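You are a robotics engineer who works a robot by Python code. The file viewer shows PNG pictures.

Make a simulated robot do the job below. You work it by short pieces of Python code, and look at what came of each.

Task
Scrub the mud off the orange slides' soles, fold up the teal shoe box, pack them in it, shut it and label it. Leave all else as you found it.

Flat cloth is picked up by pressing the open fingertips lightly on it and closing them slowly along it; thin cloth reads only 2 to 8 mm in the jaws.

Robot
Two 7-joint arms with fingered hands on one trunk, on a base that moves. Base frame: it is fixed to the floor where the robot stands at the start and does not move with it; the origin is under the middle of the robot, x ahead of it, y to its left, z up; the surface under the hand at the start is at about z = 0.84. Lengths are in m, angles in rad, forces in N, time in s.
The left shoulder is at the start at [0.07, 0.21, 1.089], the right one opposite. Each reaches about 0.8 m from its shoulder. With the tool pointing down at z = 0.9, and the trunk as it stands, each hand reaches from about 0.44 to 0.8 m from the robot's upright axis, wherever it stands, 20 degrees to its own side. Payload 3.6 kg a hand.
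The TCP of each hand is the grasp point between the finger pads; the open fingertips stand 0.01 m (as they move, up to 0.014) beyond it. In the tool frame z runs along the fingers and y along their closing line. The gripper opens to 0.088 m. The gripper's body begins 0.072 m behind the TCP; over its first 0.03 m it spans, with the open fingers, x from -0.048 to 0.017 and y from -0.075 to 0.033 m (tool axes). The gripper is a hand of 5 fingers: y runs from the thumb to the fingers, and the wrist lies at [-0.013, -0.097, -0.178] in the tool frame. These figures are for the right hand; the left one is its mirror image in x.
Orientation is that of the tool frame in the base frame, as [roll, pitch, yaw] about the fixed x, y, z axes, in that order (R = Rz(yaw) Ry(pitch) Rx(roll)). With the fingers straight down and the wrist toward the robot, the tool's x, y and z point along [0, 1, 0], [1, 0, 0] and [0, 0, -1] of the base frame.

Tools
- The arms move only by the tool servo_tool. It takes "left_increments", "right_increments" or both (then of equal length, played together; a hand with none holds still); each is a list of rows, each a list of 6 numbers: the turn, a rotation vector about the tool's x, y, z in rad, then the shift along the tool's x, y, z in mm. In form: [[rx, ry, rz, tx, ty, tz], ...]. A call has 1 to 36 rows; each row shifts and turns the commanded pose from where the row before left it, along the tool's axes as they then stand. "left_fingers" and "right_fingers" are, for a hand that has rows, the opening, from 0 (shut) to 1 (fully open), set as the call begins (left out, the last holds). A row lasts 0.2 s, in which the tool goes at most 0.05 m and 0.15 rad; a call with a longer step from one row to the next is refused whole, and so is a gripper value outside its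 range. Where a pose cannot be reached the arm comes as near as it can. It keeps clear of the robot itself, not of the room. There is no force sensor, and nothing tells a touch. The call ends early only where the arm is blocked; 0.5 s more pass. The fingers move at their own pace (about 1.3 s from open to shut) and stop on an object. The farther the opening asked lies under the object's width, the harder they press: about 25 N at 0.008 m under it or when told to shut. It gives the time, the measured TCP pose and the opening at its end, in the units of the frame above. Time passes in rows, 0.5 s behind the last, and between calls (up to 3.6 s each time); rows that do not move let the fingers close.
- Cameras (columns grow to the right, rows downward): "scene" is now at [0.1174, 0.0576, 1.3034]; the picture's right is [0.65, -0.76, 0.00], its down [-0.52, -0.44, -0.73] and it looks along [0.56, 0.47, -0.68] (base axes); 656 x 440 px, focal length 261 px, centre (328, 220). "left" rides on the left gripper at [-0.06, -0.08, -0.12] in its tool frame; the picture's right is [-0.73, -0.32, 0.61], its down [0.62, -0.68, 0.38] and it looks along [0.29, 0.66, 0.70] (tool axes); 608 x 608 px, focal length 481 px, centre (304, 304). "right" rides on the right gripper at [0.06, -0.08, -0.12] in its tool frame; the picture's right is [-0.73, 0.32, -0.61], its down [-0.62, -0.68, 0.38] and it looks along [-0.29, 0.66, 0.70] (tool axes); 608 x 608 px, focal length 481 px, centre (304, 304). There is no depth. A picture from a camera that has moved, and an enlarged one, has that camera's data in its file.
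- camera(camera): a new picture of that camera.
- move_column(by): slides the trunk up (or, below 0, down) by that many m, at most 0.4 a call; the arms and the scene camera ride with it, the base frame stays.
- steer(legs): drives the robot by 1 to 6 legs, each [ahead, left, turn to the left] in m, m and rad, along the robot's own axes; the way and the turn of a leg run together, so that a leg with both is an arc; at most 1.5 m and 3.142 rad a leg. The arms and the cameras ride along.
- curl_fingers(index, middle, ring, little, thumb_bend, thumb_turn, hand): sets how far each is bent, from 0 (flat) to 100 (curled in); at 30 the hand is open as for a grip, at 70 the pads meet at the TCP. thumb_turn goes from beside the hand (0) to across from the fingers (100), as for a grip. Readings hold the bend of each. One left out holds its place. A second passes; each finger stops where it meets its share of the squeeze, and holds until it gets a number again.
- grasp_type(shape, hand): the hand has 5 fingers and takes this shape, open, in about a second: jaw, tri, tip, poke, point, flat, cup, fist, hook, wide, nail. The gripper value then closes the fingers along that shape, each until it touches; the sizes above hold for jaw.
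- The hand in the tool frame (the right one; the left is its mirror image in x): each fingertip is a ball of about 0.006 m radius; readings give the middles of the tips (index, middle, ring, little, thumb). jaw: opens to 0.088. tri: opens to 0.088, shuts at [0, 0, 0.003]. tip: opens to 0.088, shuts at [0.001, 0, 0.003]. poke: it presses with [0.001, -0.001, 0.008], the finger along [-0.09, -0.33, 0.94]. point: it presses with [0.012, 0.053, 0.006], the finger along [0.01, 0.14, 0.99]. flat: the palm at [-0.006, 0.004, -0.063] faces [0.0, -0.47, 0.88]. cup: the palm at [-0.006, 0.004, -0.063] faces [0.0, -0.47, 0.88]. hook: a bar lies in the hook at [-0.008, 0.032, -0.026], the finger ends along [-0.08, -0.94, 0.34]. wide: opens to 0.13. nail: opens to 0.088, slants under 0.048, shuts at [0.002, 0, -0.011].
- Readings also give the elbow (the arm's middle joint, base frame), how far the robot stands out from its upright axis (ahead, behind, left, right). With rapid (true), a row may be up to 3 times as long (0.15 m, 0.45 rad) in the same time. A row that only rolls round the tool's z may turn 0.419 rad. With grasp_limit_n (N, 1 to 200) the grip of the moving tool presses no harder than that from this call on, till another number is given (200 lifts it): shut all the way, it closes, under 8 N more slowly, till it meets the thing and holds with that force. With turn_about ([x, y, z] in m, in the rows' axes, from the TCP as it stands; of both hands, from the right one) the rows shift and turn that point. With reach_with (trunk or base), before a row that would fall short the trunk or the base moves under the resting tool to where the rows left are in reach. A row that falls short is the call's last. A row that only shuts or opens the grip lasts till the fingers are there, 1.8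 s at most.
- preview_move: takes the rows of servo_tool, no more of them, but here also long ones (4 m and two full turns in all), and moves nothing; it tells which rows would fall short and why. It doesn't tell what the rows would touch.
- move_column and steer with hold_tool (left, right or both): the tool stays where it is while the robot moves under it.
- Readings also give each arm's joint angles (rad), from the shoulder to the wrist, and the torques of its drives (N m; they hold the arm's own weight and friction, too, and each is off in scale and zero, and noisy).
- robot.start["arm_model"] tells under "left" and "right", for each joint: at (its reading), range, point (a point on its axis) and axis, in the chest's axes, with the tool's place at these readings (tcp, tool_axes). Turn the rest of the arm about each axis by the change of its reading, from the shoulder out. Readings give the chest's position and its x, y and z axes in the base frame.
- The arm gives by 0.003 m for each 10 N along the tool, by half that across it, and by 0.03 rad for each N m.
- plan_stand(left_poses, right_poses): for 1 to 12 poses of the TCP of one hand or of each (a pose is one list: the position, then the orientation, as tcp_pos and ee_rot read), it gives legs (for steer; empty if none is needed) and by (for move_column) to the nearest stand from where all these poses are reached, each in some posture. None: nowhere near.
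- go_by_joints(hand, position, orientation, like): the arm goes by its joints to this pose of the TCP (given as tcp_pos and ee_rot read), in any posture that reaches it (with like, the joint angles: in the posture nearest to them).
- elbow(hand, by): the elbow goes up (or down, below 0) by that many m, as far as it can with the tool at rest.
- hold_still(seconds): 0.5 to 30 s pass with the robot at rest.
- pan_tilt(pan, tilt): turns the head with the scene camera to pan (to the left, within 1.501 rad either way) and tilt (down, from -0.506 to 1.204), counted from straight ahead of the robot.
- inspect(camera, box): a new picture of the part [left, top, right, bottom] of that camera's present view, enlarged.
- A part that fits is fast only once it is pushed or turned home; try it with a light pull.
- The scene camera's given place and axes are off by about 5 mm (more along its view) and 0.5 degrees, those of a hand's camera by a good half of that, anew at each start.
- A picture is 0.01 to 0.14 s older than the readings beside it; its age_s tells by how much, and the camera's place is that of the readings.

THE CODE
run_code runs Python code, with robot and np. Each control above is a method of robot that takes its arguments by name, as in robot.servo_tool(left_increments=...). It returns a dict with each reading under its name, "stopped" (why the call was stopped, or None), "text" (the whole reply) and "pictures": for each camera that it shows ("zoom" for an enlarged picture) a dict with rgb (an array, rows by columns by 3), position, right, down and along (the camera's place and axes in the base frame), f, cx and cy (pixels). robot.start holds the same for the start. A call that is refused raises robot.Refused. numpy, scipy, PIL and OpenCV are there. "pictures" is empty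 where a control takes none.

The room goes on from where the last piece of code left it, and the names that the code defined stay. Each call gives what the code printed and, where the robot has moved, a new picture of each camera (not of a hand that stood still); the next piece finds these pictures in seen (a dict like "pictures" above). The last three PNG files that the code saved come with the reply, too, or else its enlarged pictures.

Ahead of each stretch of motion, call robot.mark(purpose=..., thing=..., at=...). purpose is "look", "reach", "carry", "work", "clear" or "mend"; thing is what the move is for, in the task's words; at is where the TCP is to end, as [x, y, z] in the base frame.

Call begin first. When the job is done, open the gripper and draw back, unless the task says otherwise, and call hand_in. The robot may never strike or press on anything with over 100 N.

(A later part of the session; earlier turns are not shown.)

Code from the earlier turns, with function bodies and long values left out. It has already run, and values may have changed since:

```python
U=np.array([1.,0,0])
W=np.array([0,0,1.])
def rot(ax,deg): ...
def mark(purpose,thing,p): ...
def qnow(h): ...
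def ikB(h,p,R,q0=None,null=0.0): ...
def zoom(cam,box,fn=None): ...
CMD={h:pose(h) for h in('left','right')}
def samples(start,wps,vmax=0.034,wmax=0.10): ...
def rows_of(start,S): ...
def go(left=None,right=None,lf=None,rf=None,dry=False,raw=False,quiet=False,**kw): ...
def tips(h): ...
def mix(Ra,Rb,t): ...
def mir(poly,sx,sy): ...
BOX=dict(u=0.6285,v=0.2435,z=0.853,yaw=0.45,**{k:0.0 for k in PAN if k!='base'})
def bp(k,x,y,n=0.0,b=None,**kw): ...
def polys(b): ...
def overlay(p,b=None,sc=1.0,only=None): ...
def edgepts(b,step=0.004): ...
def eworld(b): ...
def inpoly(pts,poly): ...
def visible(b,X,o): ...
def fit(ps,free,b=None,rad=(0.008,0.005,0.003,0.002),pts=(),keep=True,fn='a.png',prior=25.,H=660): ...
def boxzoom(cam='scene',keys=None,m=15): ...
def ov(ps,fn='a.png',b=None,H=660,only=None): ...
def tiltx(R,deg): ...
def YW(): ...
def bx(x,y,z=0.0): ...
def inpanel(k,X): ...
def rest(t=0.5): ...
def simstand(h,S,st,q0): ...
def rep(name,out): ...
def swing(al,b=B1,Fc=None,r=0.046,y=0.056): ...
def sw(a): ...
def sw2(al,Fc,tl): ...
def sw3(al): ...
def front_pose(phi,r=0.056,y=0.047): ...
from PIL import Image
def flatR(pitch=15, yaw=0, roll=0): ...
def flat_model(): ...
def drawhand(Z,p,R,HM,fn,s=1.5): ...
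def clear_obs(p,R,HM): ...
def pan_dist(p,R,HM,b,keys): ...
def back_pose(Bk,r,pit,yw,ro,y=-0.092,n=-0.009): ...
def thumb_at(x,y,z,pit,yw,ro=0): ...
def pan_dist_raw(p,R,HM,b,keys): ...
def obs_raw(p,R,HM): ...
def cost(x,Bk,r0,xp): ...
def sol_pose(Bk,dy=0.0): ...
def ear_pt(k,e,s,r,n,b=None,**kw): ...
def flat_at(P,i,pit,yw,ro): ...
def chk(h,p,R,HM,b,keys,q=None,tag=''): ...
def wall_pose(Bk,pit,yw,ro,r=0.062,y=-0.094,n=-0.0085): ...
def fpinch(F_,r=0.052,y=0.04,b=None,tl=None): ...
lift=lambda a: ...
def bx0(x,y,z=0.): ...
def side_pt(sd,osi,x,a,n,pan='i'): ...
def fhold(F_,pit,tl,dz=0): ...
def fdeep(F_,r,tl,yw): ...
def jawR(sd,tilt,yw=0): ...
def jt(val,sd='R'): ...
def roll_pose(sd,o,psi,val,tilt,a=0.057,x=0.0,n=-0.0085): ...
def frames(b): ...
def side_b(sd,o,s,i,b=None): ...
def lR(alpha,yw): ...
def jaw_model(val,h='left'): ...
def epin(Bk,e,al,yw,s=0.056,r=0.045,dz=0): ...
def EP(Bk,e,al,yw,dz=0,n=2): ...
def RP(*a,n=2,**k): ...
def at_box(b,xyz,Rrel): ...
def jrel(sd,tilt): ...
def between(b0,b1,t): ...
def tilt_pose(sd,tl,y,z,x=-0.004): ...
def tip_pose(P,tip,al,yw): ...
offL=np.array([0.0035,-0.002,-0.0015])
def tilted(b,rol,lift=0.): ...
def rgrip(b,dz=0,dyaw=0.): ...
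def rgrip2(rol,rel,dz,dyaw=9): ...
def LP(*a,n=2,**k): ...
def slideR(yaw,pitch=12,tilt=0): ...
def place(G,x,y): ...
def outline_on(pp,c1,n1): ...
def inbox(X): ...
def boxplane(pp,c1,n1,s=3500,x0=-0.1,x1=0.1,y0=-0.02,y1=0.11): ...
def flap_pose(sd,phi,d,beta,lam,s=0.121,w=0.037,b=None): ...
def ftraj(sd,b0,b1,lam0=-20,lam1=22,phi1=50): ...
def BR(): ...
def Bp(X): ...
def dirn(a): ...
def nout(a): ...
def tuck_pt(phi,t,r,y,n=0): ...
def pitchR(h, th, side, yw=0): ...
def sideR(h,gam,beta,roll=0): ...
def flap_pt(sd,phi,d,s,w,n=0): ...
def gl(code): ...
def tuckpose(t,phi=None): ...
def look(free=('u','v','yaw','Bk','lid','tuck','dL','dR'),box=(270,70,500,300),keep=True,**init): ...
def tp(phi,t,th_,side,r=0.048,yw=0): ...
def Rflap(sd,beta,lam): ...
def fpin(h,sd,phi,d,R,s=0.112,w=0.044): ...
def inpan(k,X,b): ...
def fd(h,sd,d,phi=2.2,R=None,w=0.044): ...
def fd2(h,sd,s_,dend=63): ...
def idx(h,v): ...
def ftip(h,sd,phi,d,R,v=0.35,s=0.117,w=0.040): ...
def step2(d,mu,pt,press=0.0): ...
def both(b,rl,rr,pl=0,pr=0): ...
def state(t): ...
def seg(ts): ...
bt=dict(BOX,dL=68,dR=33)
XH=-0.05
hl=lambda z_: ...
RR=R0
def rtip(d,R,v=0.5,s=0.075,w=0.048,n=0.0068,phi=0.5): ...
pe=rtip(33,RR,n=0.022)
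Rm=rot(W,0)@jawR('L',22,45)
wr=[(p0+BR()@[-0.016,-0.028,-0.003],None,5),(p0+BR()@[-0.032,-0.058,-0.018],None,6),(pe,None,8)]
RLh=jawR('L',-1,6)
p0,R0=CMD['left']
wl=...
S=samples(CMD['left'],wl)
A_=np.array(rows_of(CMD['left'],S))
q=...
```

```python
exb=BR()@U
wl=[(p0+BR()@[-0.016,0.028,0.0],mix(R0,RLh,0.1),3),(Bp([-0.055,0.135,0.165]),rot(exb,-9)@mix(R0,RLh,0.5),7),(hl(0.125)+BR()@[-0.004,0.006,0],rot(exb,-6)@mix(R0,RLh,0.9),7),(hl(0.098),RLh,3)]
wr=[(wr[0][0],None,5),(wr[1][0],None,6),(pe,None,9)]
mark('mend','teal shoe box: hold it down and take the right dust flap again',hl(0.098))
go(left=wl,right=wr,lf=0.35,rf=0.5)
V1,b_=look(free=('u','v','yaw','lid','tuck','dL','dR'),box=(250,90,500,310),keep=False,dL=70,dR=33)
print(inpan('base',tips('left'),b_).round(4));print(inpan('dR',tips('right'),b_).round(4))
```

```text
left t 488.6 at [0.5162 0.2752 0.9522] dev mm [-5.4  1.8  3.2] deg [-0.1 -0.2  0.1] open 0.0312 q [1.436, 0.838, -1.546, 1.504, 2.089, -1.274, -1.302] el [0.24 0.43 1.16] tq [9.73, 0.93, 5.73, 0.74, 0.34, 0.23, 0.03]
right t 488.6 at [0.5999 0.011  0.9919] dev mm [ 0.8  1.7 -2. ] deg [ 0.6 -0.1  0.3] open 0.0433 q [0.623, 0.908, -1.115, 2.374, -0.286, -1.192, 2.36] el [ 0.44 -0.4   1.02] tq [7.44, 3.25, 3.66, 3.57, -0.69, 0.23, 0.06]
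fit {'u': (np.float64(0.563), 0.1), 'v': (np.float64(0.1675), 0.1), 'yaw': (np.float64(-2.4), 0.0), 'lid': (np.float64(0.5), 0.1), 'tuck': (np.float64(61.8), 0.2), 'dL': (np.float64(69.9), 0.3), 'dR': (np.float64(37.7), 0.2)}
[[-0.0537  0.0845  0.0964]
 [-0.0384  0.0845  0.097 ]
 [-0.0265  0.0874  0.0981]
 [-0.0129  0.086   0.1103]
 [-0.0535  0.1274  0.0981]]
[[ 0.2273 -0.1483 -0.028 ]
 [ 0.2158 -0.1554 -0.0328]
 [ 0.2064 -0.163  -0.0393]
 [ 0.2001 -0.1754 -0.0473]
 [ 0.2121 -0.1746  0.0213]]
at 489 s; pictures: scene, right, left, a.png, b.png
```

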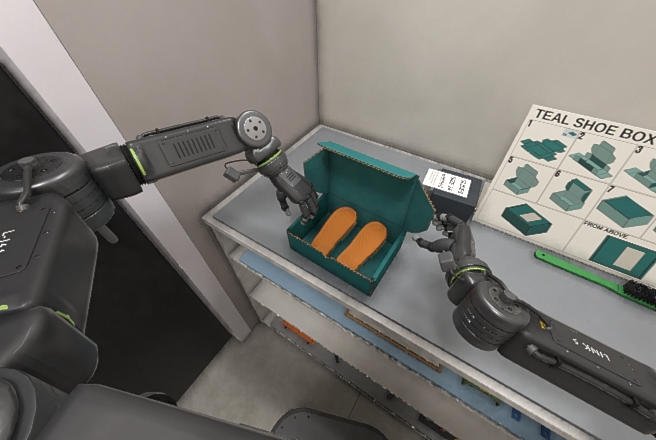

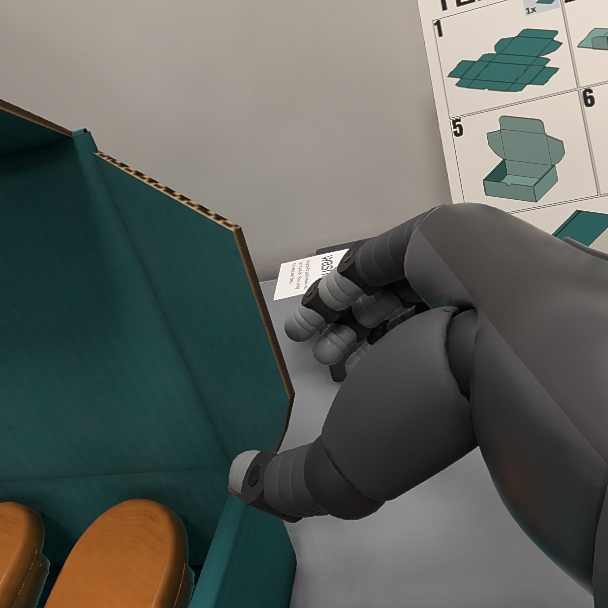

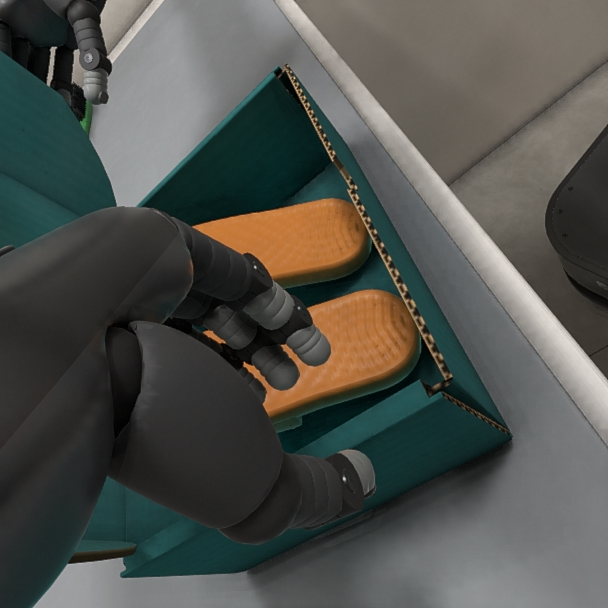

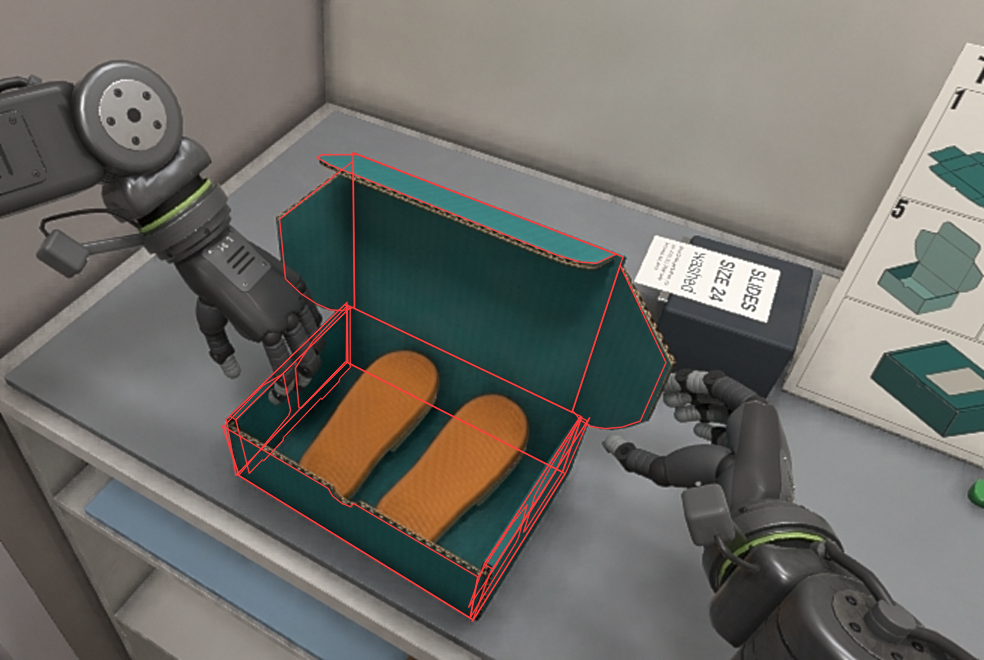

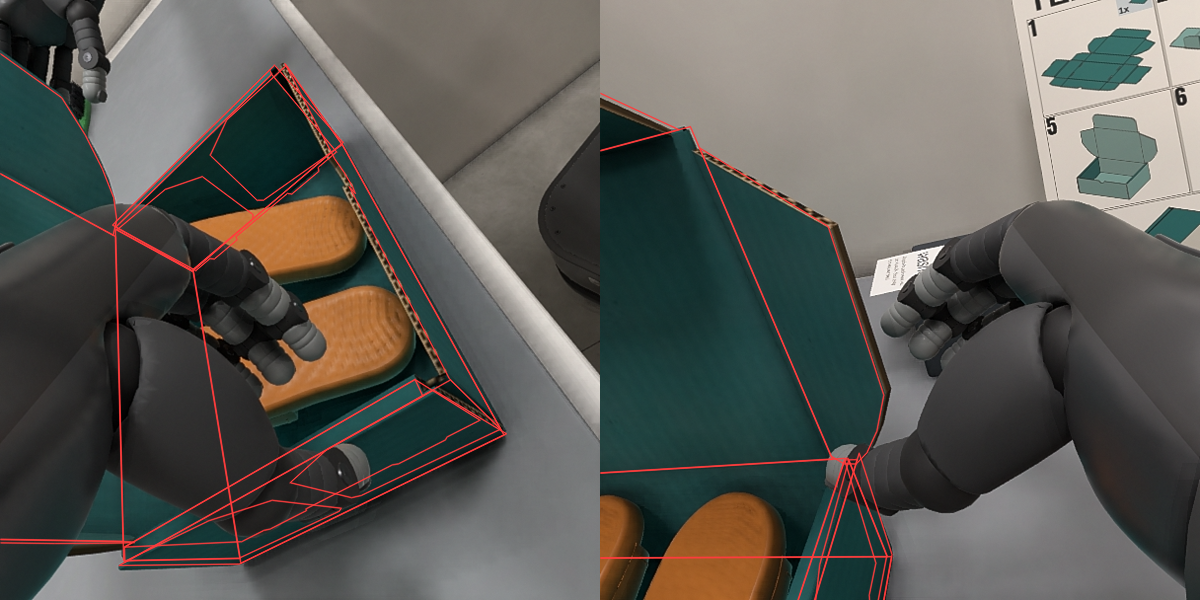

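```python
BOX.update(u=0.563,v=0.1675,yaw=-2.4,lid=0.3,tuck=62,dL=70,dR=37.5)
offL2=np.array([0.0045,-0.0015,-0.002])
hl=lambda z_: Bp([XH,0.109,z_])+offL2
mark('reach','teal shoe box: left wall',hl(0.05))
go(left=[(hl(0.075),None,2),(hl(0.052),None,2)])
pA_=hl(0.046);RA_=CMD['left'][1]
BOX.update(u=0.580,v=0.128,yaw=10)
pB_=hl(0.044);RB_=jawR('L',-6,0)
RR=rot(W,3)@CMD['right'][1];pe=rtip(37.5,RR,n=0.024)
mark('carry','teal shoe box: turn it to face the robot',pB_)
go(left=[(pA_,None,3),(None,None,1),(pB_,RB_,7)],right=[(CMD['right'][0]*0.65+pe*0.35+[0.006,0,0],None,4),(pe,RR,7)],lf=0)
V1,b_=look(free=('u','v','yaw','lid','tuck','dL','dR'),box=(250,90,500,310),keep=False)
print(inpan('base',tips('left'),b_).round(4));print(inpan('dR',tips('right'),b_).round(4))
```

```text
left t 489.8 at [0.517  0.2786 0.9043] dev mm [-5.1  1.6  1.8] deg [-0.1 -0.2  0.3] open 0.0312 q [1.342, 0.819, -1.55, 1.452, 2.054, -1.218, -1.372] el [0.23 0.43 1.13] tq [9.2, 2.37, 5.62, 1.41, 0.27, 0.19, -0.01]
left t 492.4 at [0.5117 0.227  0.8955] dev mm [-4.6  1.8  1. ] deg [-0.2 -0.4 -0. ] open 0.0023 q [1.381, 0.791, -1.63, 1.648, 1.885, -1.058, -1.035] el [0.25 0.43 1.14] tq [8.48, 0.6, 5.19, 1.63, 0.27, 0.32, 0.06]
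right t 492.4 at [ 0.6462 -0.0109  0.9931] dev mm [ 1.2  2.  -0.8] deg [0.5 0.1 0.4] open 0.0438 q [0.654, 1.018, -1.056, 2.255, -0.176, -0.937, 2.372] el [ 0.44 -0.43  1.05] tq [8.49, 4.45, 4.25, 3.07, -0.56, 0.24, 0.04]
fit {'u': (np.float64(0.5818), 0.1), 'v': (np.float64(0.1328), 0.1), 'yaw': (np.float64(11.5), 0.0), 'lid': (np.float64(-0.1), 0.1), 'tuck': (np.float64(65.9), 0.1), 'dL': (np.float64(70.2), 0.3), 'dR': (np.float64(33.6), 0.2)}
[[-0.0559  0.1002  0.0395]
 [-0.0398  0.0999  0.0394]
 [-0.0286  0.0974  0.0437]
 [-0.0148  0.0976  0.0531]
 [-0.0504  0.1174  0.0415]]
[[ 0.2284 -0.1592 -0.0183]
 [ 0.2169 -0.1674 -0.0213]
 [ 0.2076 -0.1764 -0.0257]
 [ 0.2013 -0.1904 -0.0303]
 [ 0.2127 -0.172   0.0359]]
at 492 s; pictures: scene, right, left, a.png, b.png
```

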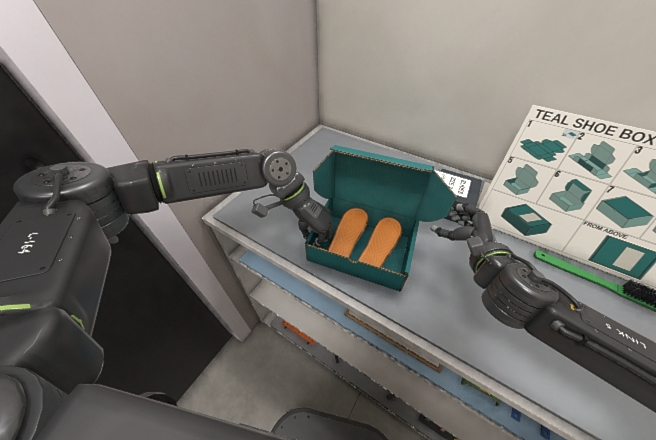

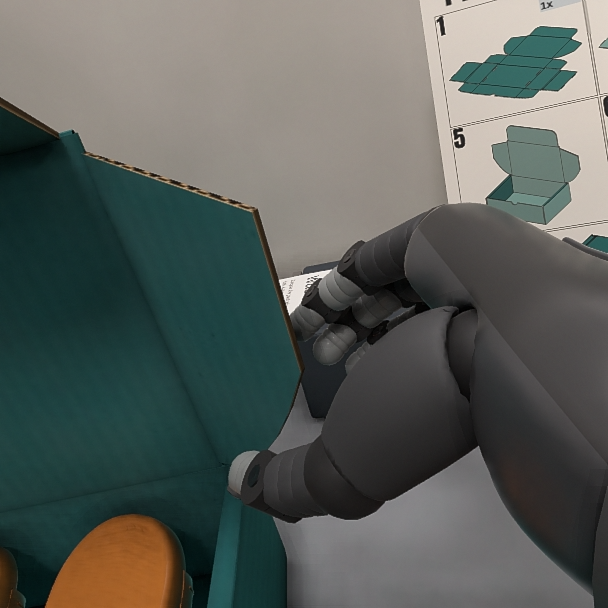

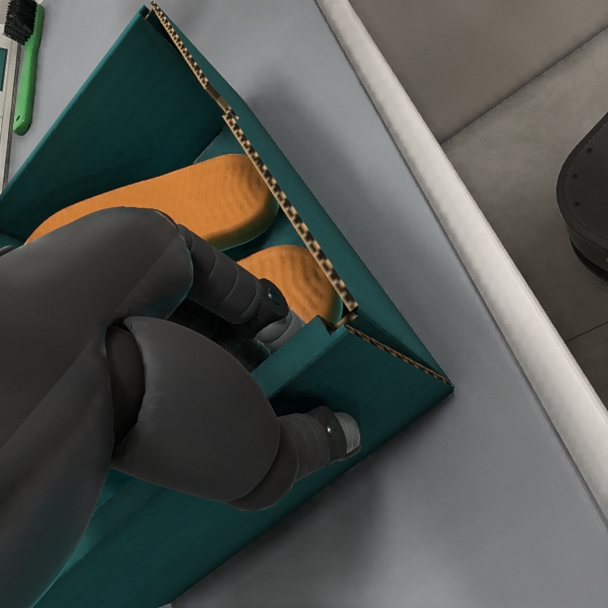

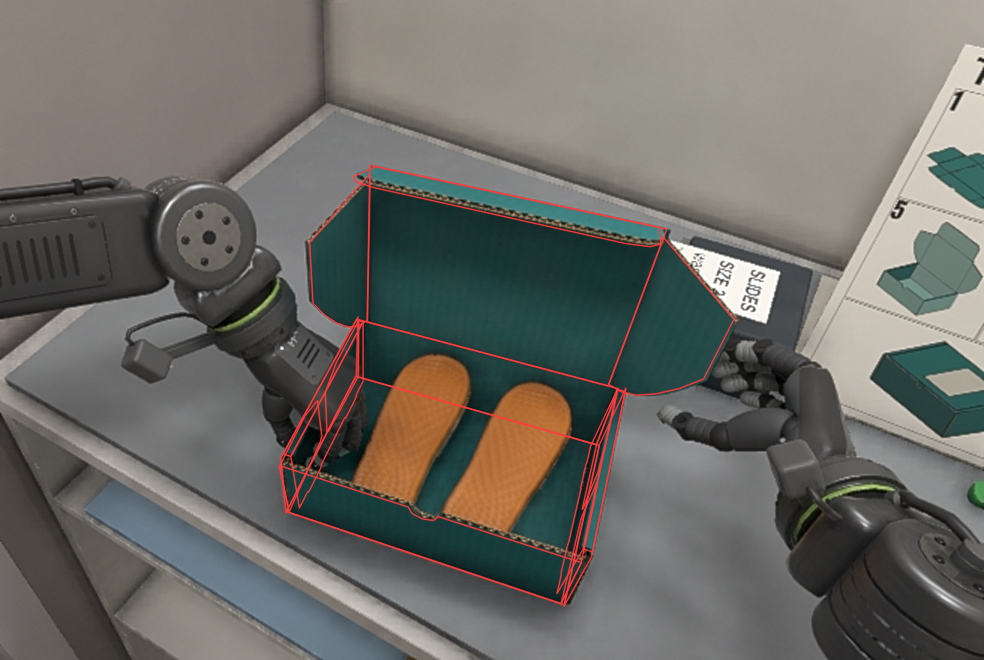

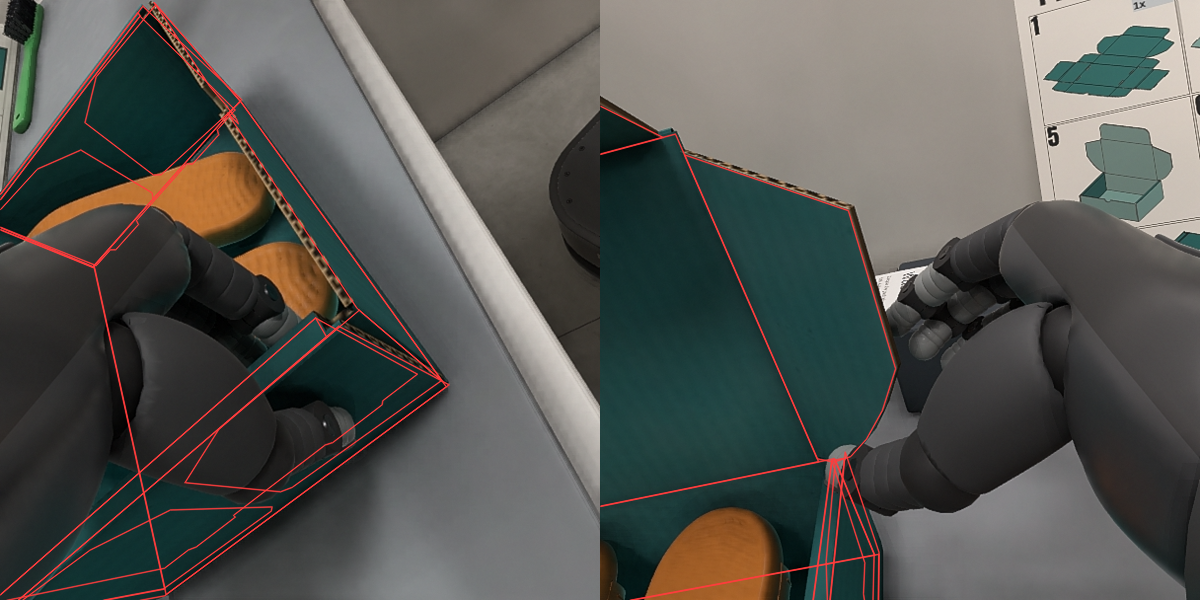

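```python
BOX.update(u=0.5815,v=0.1325,yaw=11.4,lid=0,tuck=62.5,dL=70,dR=35)
Rnow=CMD['right'][1]
def Rcr(d): return rot(W,-np.interp(d,[35,70,145],[0,3,9]))@rot(BR()@U,np.interp(d,[35,70,145],[0,0,6]))@Rnow
q=qnow('right')
for d in (35,50,70,90,110,125,140,148):
    R=Rcr(d);p=rtip(d,R,s=0.08,w=0.048,n=0.008,phi=0.3);M=jaw_model(0.5,'right');bb=dict(BOX,dR=d)
    q=chk('right',p,R,M,bb,['lid','tuck','sR','F'],q,tag=str(d))
    X=p+M[:,:3]@R.T;print('    flap:',[(i,pan_dist(p,R,M[i:i+1],bb,['dR'])['dR'][0]) for i in range(36) if pan_dist(p,R,M[i:i+1],bb,['dR'])['dR'][0]<0.008],inbox(p).round(3))
```

```text
35 0.0 [ 0.67  0.97 -1.07  2.28 -0.17 -1.01  2.33] el [ 0.45 -0.42  1.04] {} {}
    flap: [(0, -0.001), (5, 0.003)] [ 0.029 -0.141  0.146]
50 0.0 [ 0.66  0.93 -1.08  2.31 -0.2  -1.09  2.33] el [ 0.45 -0.41  1.04] {} {}
    flap: [(0, -0.0), (5, 0.005)] [ 0.019 -0.133  0.146]
70 0.0 [ 0.65  0.87 -1.1   2.33 -0.24 -1.2   2.32] el [ 0.45 -0.39  1.02] {} {}
    flap: [(0, 0.0), (5, 0.007)] [ 0.008 -0.119  0.146]
90 0.0 [ 0.64  0.79 -1.11  2.32 -0.29 -1.27  2.33] el [ 0.45 -0.37  1.01] {} {}
    flap: [(0, 0.001)] [ 0.003 -0.102  0.146]
110 0.0 [ 0.64  0.7  -1.13  2.29 -0.34 -1.32  2.33] el [ 0.45 -0.35  1.  ] {} {}
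    flap: [(0, 0.002)] [ 0.003 -0.085  0.147]
125 0.0 [ 0.65  0.64 -1.13  2.25 -0.36 -1.35  2.34] el [ 0.45 -0.33  0.99] {} {}
    flap: [(0, 0.002)] [ 0.007 -0.072  0.147]
140 0.0 [ 0.66  0.59 -1.13  2.21 -0.38 -1.36  2.36] el [ 0.46 -0.32  0.98] {} {}
    flap: [(0, 0.002)] [ 0.015 -0.06   0.147]
148 0.0001 [ 0.66  0.57 -1.13  2.18 -0.39 -1.36  2.36] el [ 0.46 -0.31  0.98] {} {}
    flap: [(0, 0.002), (5, 0.007)] [ 0.019 -0.055  0.147]
at 492 s; pictures: none, as the robot has not moved
```

```python
pl_=CMD['left'][0].copy();pl_[2]=0.8525+0.0185-0.0015
def rcr(d,w=0.048): R=Rcr(d);return rtip(d,R,s=0.08,w=w,n=0.0078,phi=0.3),R
mark('work','teal shoe box: crease the right dust flap',rcr(140)[0])
go(left=[(pl_,None,4)],right=[(rtip(35,Rnow,s=0.08,w=0.049,n=0.012,phi=0.3),None,4),(*rcr(50),2),(*rcr(70),2),(*rcr(90),2),(*rcr(110),2),(*rcr(126),2),(*rcr(140),3)])
V1,b_=look(free=('u','v','yaw','lid','tuck','dL','dR'),box=(250,90,500,310),keep=False,dR=138)
print(inpan('dR',tips('right'),b_).round(4))
```

```text
left t 497.1 at [0.5133 0.226  0.8806] dev mm [-3.   0.9 11.1] deg [-0.1 -0.7 -0. ] open 0.0033 q [1.374, 0.77, -1.672, 1.613, 1.895, -1.018, -1.068] el [0.25 0.42 1.14] tq [2.46, 0.44, -1.14, -0.89, -0.7, -0.02, -0.09]
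right t 497.1 at [0.6082 0.0784 1.0002] dev mm [0.4 2.1 0.8] deg [ 0.3 -0.4  0.4] open 0.0438 q [0.553, 0.546, -1.014, 2.199, -0.403, -1.297, 2.262] el [ 0.43 -0.31  0.96] tq [9.36, -0.19, 3.45, 3.3, -0.58, 0.43, 0.09]
fit {'u': (np.float64(0.5827), 0.1), 'v': (np.float64(0.1336), 0.1), 'yaw': (np.float64(11.7), 0.0), 'lid': (np.float64(2.0), 0.0), 'tuck': (np.float64(53.2), 0.1), 'dL': (np.float64(74.8), 0.3), 'dR': (np.float64(135.0), 0.4)}
[[ 0.2368 -0.1504 -0.0037]
 [ 0.2245 -0.1477 -0.0095]
 [ 0.2143 -0.1436 -0.0177]
 [ 0.207  -0.1389 -0.0311]
 [ 0.2241 -0.2048 -0.0165]]
at 497 s; pictures: scene, right, left, a.png, b.png
```

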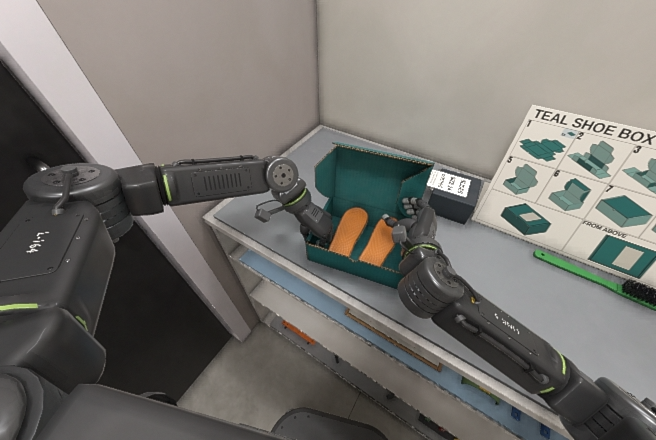

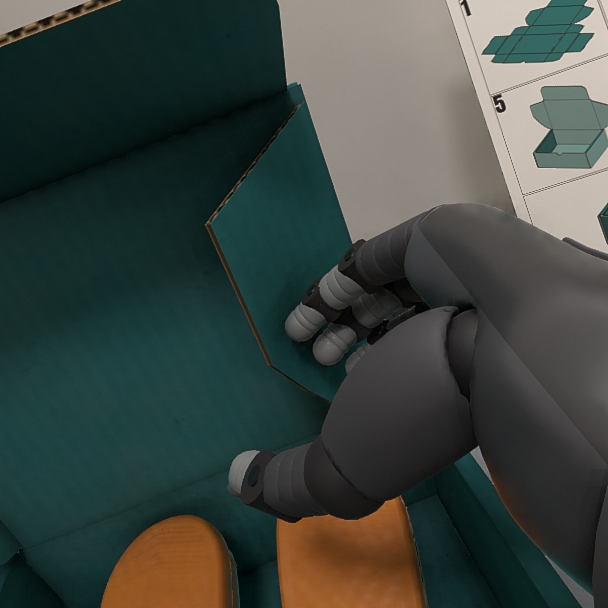

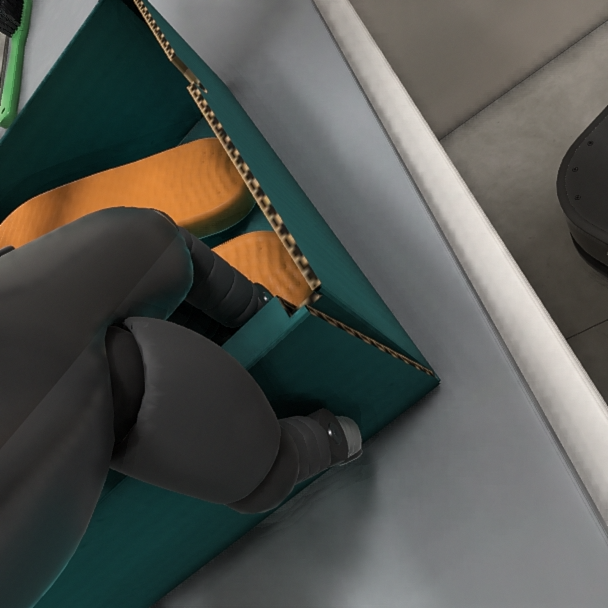

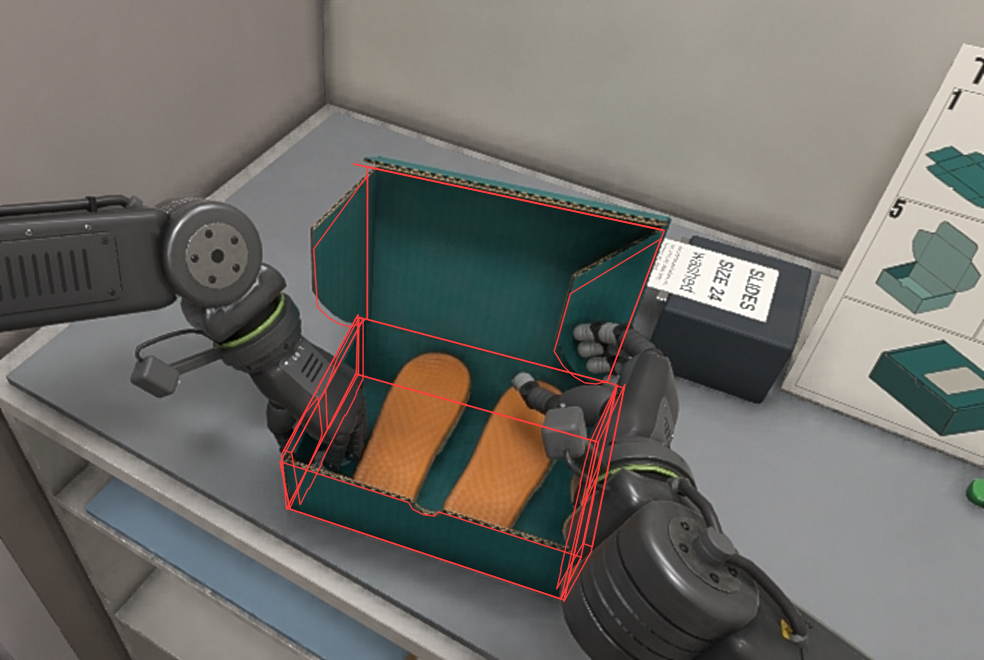

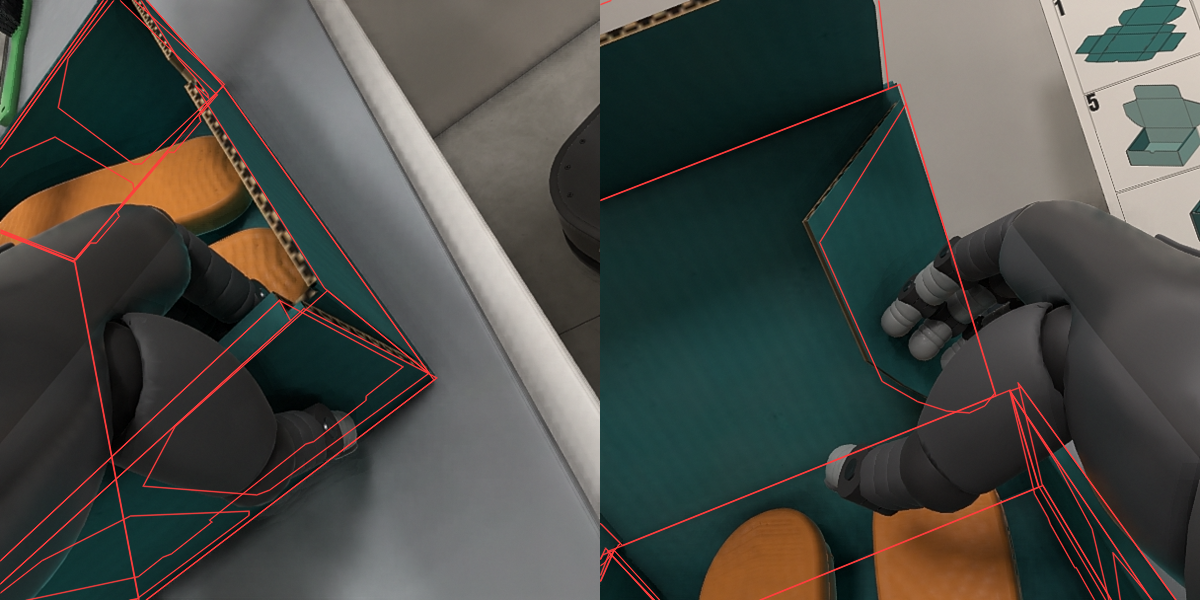

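```python
b_=fit(V1,['u','v','yaw','Bk','lid','tuck','dL','dR'],b=dict(BOX,u=0.5825,v=0.1335,yaw=11.7,Bk=89,lid=-3,tuck=62,dL=70,dR=136),keep=False)
print(inpan('dR',tips('right'),b_).round(4))
```

```text
fit {'u': (np.float64(0.5829), 0.1), 'v': (np.float64(0.1332), 0.1), 'yaw': (np.float64(11.6), 0.0), 'Bk': (np.float64(90.9), 0.3), 'lid': (np.float64(-4.0), 0.5), 'tuck': (np.float64(61.2), 0.2), 'dL': (np.float64(70.1), 0.3), 'dR': (np.float64(139.4), 0.3)}
[[ 0.2329 -0.1552 -0.0127]
 [ 0.2204 -0.1513 -0.0173]
 [ 0.21   -0.1459 -0.0244]
 [ 0.2021 -0.1396 -0.0369]
 [ 0.2156 -0.2074 -0.0286]]
at 497 s; pictures: a.png, b.png
```

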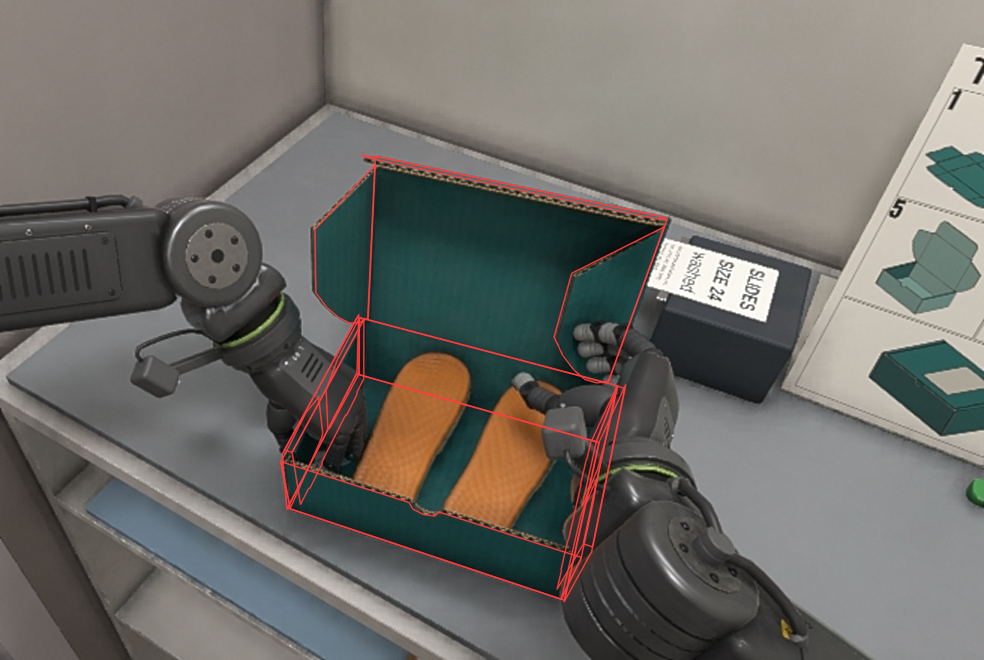

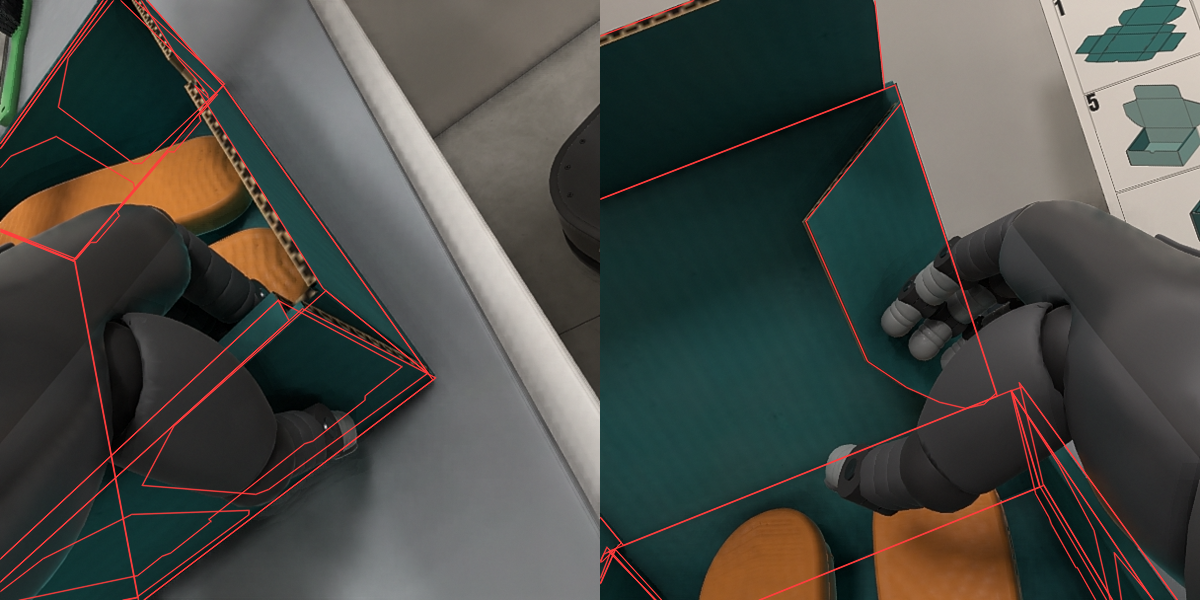

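```python
BOX.update(u=0.5829,v=0.1332,yaw=11.6,Bk=90.5,lid=-3.6,tuck=61.5,dR=139.4)
p0=CMD['right'][0];p1=p0+BR()@np.array([0.82,0.57,0.05])*0.0105
mark('work','teal shoe box: crease the right dust flap',p1)
go(right=[(p1,None,3),(None,None,10)])
V1,b_=look(free=('u','v','yaw','lid','tuck','dR'),box=(250,90,500,310),keep=False,dR=148)
print(inpan('dR',tips('right'),b_).round(4))
```

```text
right t 499.7 at [0.6159 0.0862 1.0002] dev mm [0.8 2.4 0.2] deg [ 0.3 -0.4  0.4] open 0.0441 q [0.524, 0.492, -0.956, 2.159, -0.407, -1.262, 2.203] el [ 0.43 -0.3   0.95] tq [9.42, -0.34, 2.95, 3.76, -0.53, 0.36, 0.03]
fit {'u': (np.float64(0.5832), 0.1), 'v': (np.float64(0.1329), 0.1), 'yaw': (np.float64(11.7), 0.0), 'lid': (np.float64(0.5), 0.1), 'tuck': (np.float64(55.0), 0.1), 'dR': (np.float64(147.5), 0.4)}
[[ 0.2357 -0.1508 -0.0046]
 [ 0.2233 -0.1467 -0.0095]
 [ 0.2131 -0.1408 -0.0164]
 [ 0.2056 -0.1332 -0.0283]
 [ 0.2218 -0.2009 -0.0287]]
at 500 s; pictures: scene, right, a.png, b.png
```

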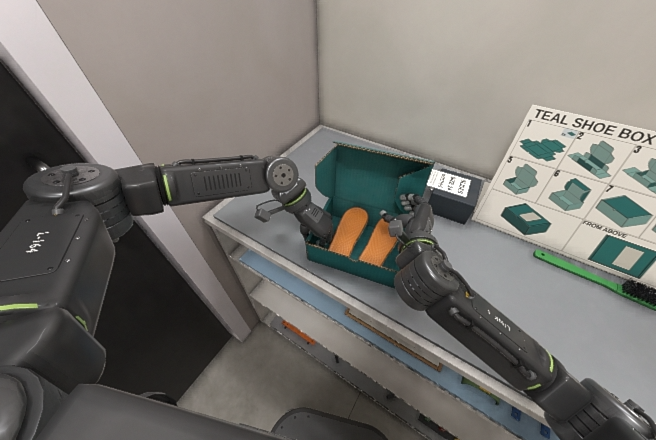

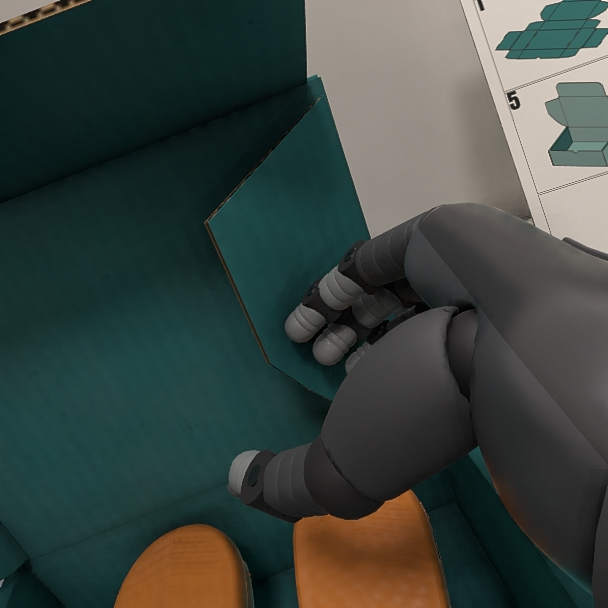

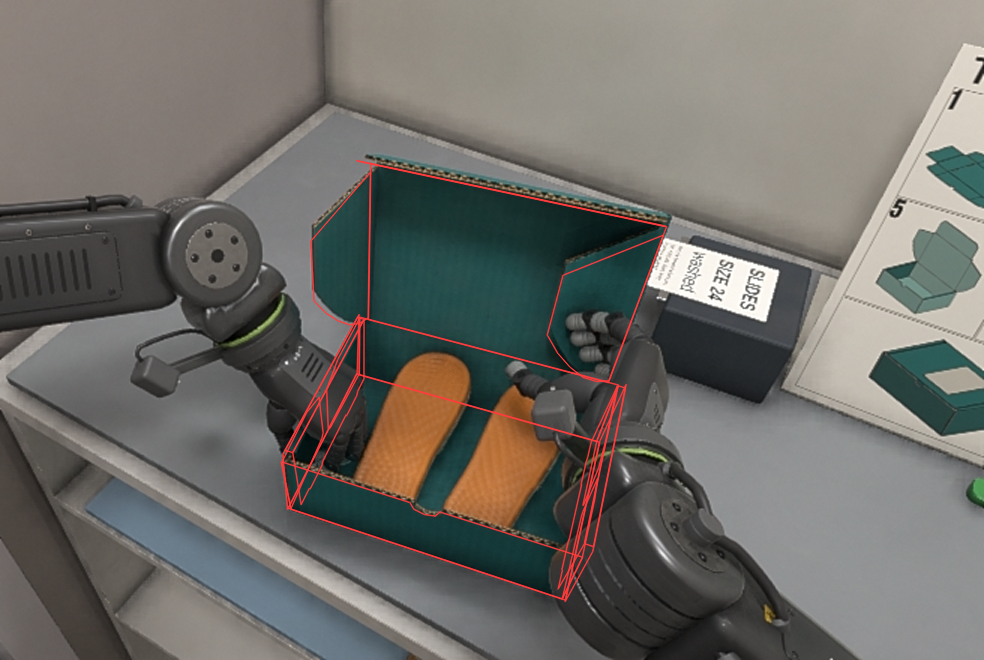

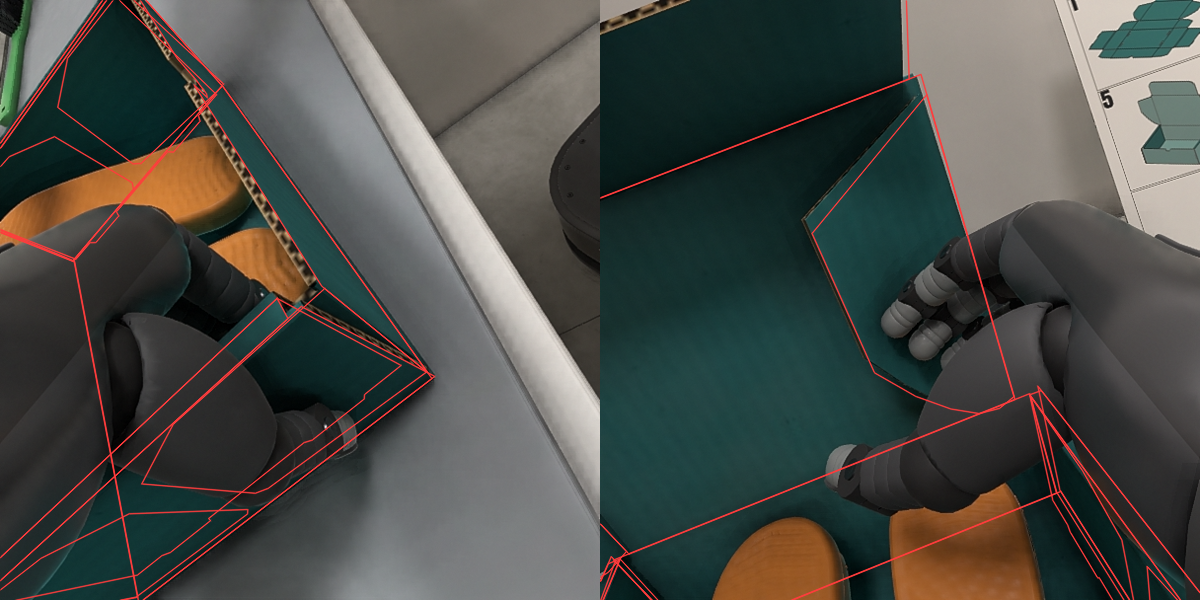

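```python
b_=fit(V1,['u','v','yaw','lid','dR'],b=dict(BOX,lid=-4.6,dR=150,dL=70),rad=(0.003,0.002,0.0015),keep=False)
print(inpan('dR',tips('right'),b_).round(4))
# where the slides lie in the box
zz=zoom('scene',[320,195,420,285])
for nm,yy in (('A',0.04),('B',-0.045)):
    pass
c1=Bp([0.0,0,0.0395]);n1=BR()@rot(W,-12)@np.array([-0.3665,0,0.9304])
Image.fromarray(boxplane(zz,c1,n1,s=3500,y0=-0.12,y1=0.12)).save('c.png')
```

```text
fit {'u': (np.float64(0.5832), 0.1), 'v': (np.float64(0.1324), 0.1), 'yaw': (np.float64(11.6), 0.0), 'lid': (np.float64(-4.2), 0.2), 'dR': (np.float64(151.3), 0.5)}
[[ 0.233  -0.1539 -0.0133]
 [ 0.2205 -0.149  -0.0169]
 [ 0.2101 -0.1422 -0.0227]
 [ 0.2021 -0.1335 -0.0335]
 [ 0.2152 -0.2016 -0.0395]]
at 500 s; pictures: a.png, b.png, c.png
```

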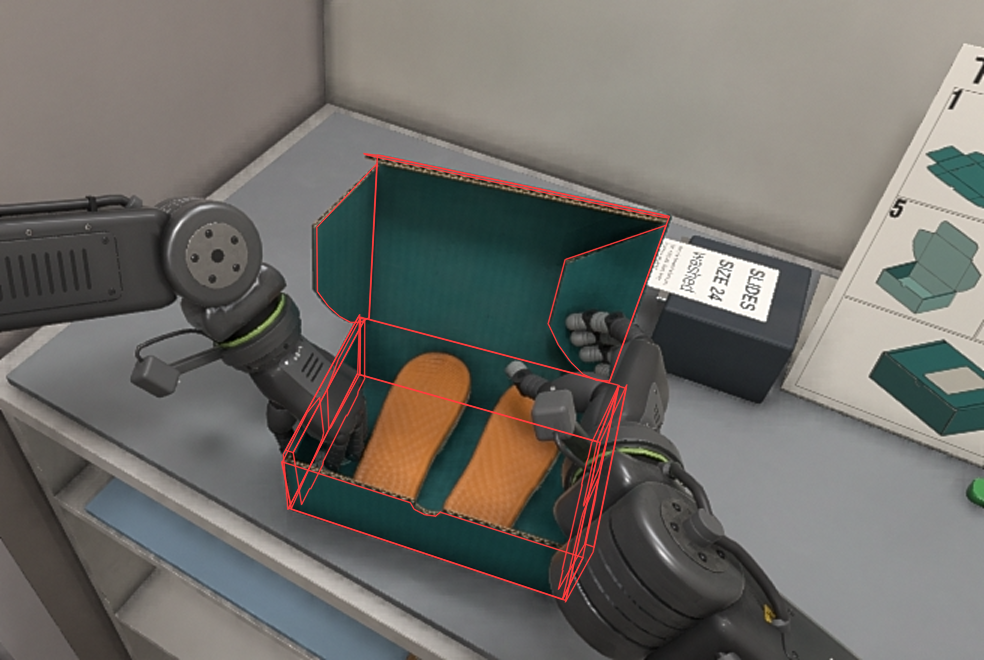

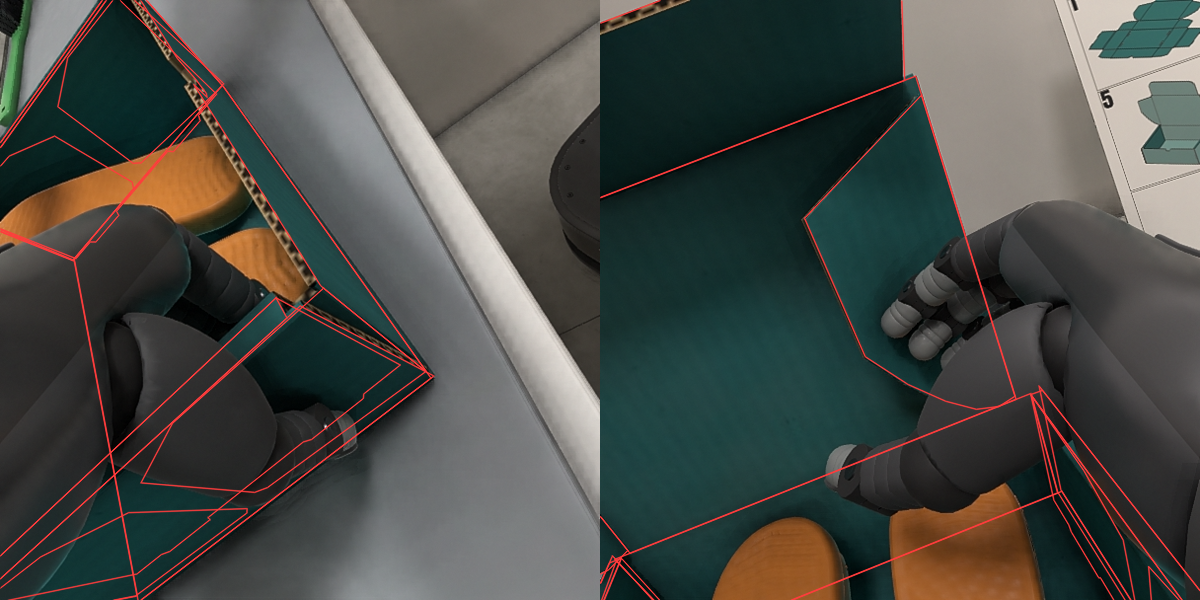

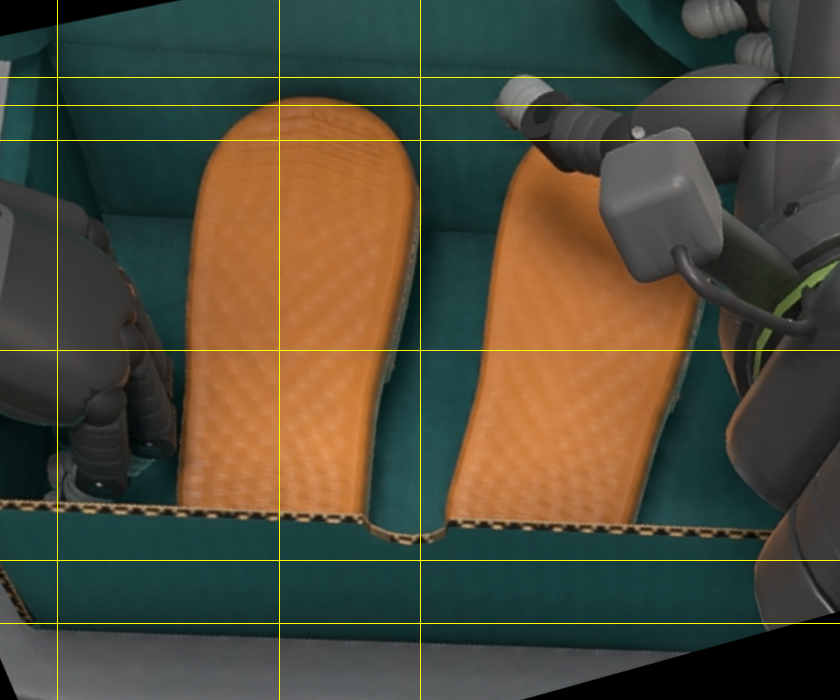

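```python
BOX.update(u=0.5832,v=0.1326,yaw=11.6,lid=-3,dR=95,dL=70)
oRR=np.array([-0.001,-0.002,0.0005])
hr=lambda z_: Bp([-0.05,-0.1085,z_])+oRR
RRh=jawR('R',-5,0);p0,R0=CMD['right'];Rm=sideR('right',0,62)
w0=[(rtip(125,R0,s=0.082,w=0.052,n=0.009,phi=-2),None,3),(rtip(95,R0,s=0.085,w=0.056,n=0.02,phi=-2),None,3)]
for nm,w1 in (('via',[(Bp([-0.03,-0.135,0.155]),mix(R0,Rm,0.95),7),(hr(0.13)+BR()@[-0.004,-0.008,0],mix(Rm,RRh,0.85),10),(hr(0.098),RRh,3)]),
           ('direct',[(Bp([-0.04,-0.135,0.155]),mix(R0,RRh,0.4),7),(hr(0.13)+BR()@[-0.004,-0.008,0],mix(R0,RRh,0.9),9),(hr(0.098),RRh,3)])):
    S=samples(CMD['right'],w0);S2=samples(S[-1],w1);S=S+S2;q=qnow('right');A_=np.array(rows_of(CMD['right'],S));print(nm,len(S),np.linalg.norm(A_[:,:3],axis=1).max())
    for i,(p,R) in enumerate(S):
        if i%2 and i>4: q=chk('right',p,R,jaw_model(0.42,'right'),BOX,['lid','tuck','dR','F','sR'],q,tag=str(i))
        else: q=ikB('right',p,R,q)[0]
    for z_ in (0.06,0.025): chk('right',hr(z_),RRh,jaw_model(0.1,'right'),BOX,['lid','tuck','dR','F'],q,tag=str(z_))
```

```text
via 26 0.1686331957431068
5 0.0 [ 0.44  0.67 -0.9   2.34 -0.36 -1.28  2.22] el [ 0.41 -0.36  0.96] {} {'dR': (0.012, 0)}
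7 0.0 [ 0.51  0.76 -0.88  2.38 -0.12 -1.29  2.1 ] el [ 0.43 -0.38  0.99] {} {'dR': (0.016, 0)}
9 0.0 [ 0.66  0.86 -0.87  2.4   0.26 -1.31  1.89] el [ 0.45 -0.39  1.03] {} {}
11 0.0 [ 0.8   0.9  -0.88  2.36  0.61 -1.33  1.65] el [ 0.47 -0.4   1.06] {} {}
13 0.0 [ 0.88  0.92 -0.9   2.3   0.82 -1.3   1.42] el [ 0.48 -0.4   1.07] {} {}
15 0.0 [ 0.94  0.93 -0.93  2.25  0.98 -1.23  1.11] el [ 0.48 -0.4   1.08] {} {}
17 0.0 [ 0.99  0.92 -0.96  2.18  1.15 -1.17  0.73] el [ 0.48 -0.4   1.09] {} {}
19 0.0 [ 1.03  0.89 -1.    2.11  1.31 -1.16  0.34] el [ 0.49 -0.39  1.09] {} {'dR': (0.015, 17)}
21 0.0 [ 1.07  0.84 -1.04  2.05  1.42 -1.2   0.02] el [ 0.5  -0.37  1.09] {} {'dR': (0.014, 17)}
23 0.0 [ 1.09  0.79 -1.08  1.98  1.46 -1.25 -0.21] el [ 0.51 -0.35  1.09] {} {}
25 0.0002 [ 1.08  0.74 -1.12  1.92  1.47 -1.26 -0.38] el [ 0.51 -0.34  1.08] {} {}
0.06 0.0 [ 1.01  0.74 -1.15  1.89  1.41 -1.2  -0.42] el [ 0.5  -0.34  1.07] {} {}
0.025 0.0001 [ 0.96  0.73 -1.18  1.85  1.37 -1.14 -0.46] el [ 0.5  -0.34  1.05] {'mat': 0.016} {'F': (0.017, 0)}
direct 25 0.1589964903847644
5 0.0 [ 0.44  0.67 -0.9   2.34 -0.36 -1.28  2.22] el [ 0.41 -0.36  0.96] {} {'dR': (0.012, 0)}
7 0.0 [ 0.47  0.81 -0.9   2.38 -0.25 -1.14  2.15] el [ 0.42 -0.39  0.99] {} {'dR': (0.016, 0)}
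9 0.0 [ 0.55  1.01 -0.94  2.4  -0.07 -0.9   2.  ] el [ 0.43 -0.43  1.04] {} {}
11 0.0001 [ 0.72  1.16 -1.04  2.38  0.21 -0.65  1.71] el [ 0.43 -0.46  1.09] {} {}
13 0.0001 [ 0.98  1.21 -1.23  2.32  0.6  -0.51  1.28] el [ 0.44 -0.46  1.12] {} {}
15 0.0 [ 1.25  1.18 -1.44  2.25  1.07 -0.49  0.73] el [ 0.46 -0.45  1.14] {} {}
17 0.0001 [ 1.4   1.11 -1.54  2.17  1.43 -0.59  0.27] el [ 0.48 -0.43  1.16] {} {}
19 0.0 [ 1.45  1.02 -1.55  2.09  1.6  -0.74 -0.02] el [ 0.5  -0.41  1.16] {} {'dR': (0.016, 17)}
21 0.0 [ 1.48  0.92 -1.57  2.02  1.67 -0.87 -0.2 ] el [ 0.51 -0.38  1.17] {} {}
23 0.0 [ 1.48  0.83 -1.6   1.94  1.67 -0.95 -0.34] el [ 0.52 -0.36  1.16] {} {}
0.06 0.0 [ 1.41  0.79 -1.65  1.89  1.61 -0.9  -0.4 ] el [ 0.52 -0.35  1.15] {} {}
0.025 0.0001 [ 1.35  0.77 -1.68  1.85  1.56 -0.84 -0.42] el [ 0.52 -0.34  1.13] {'mat': 0.016} {'F': (0.017, 0)}
at 500 s; pictures: none, as the robot has not moved
```

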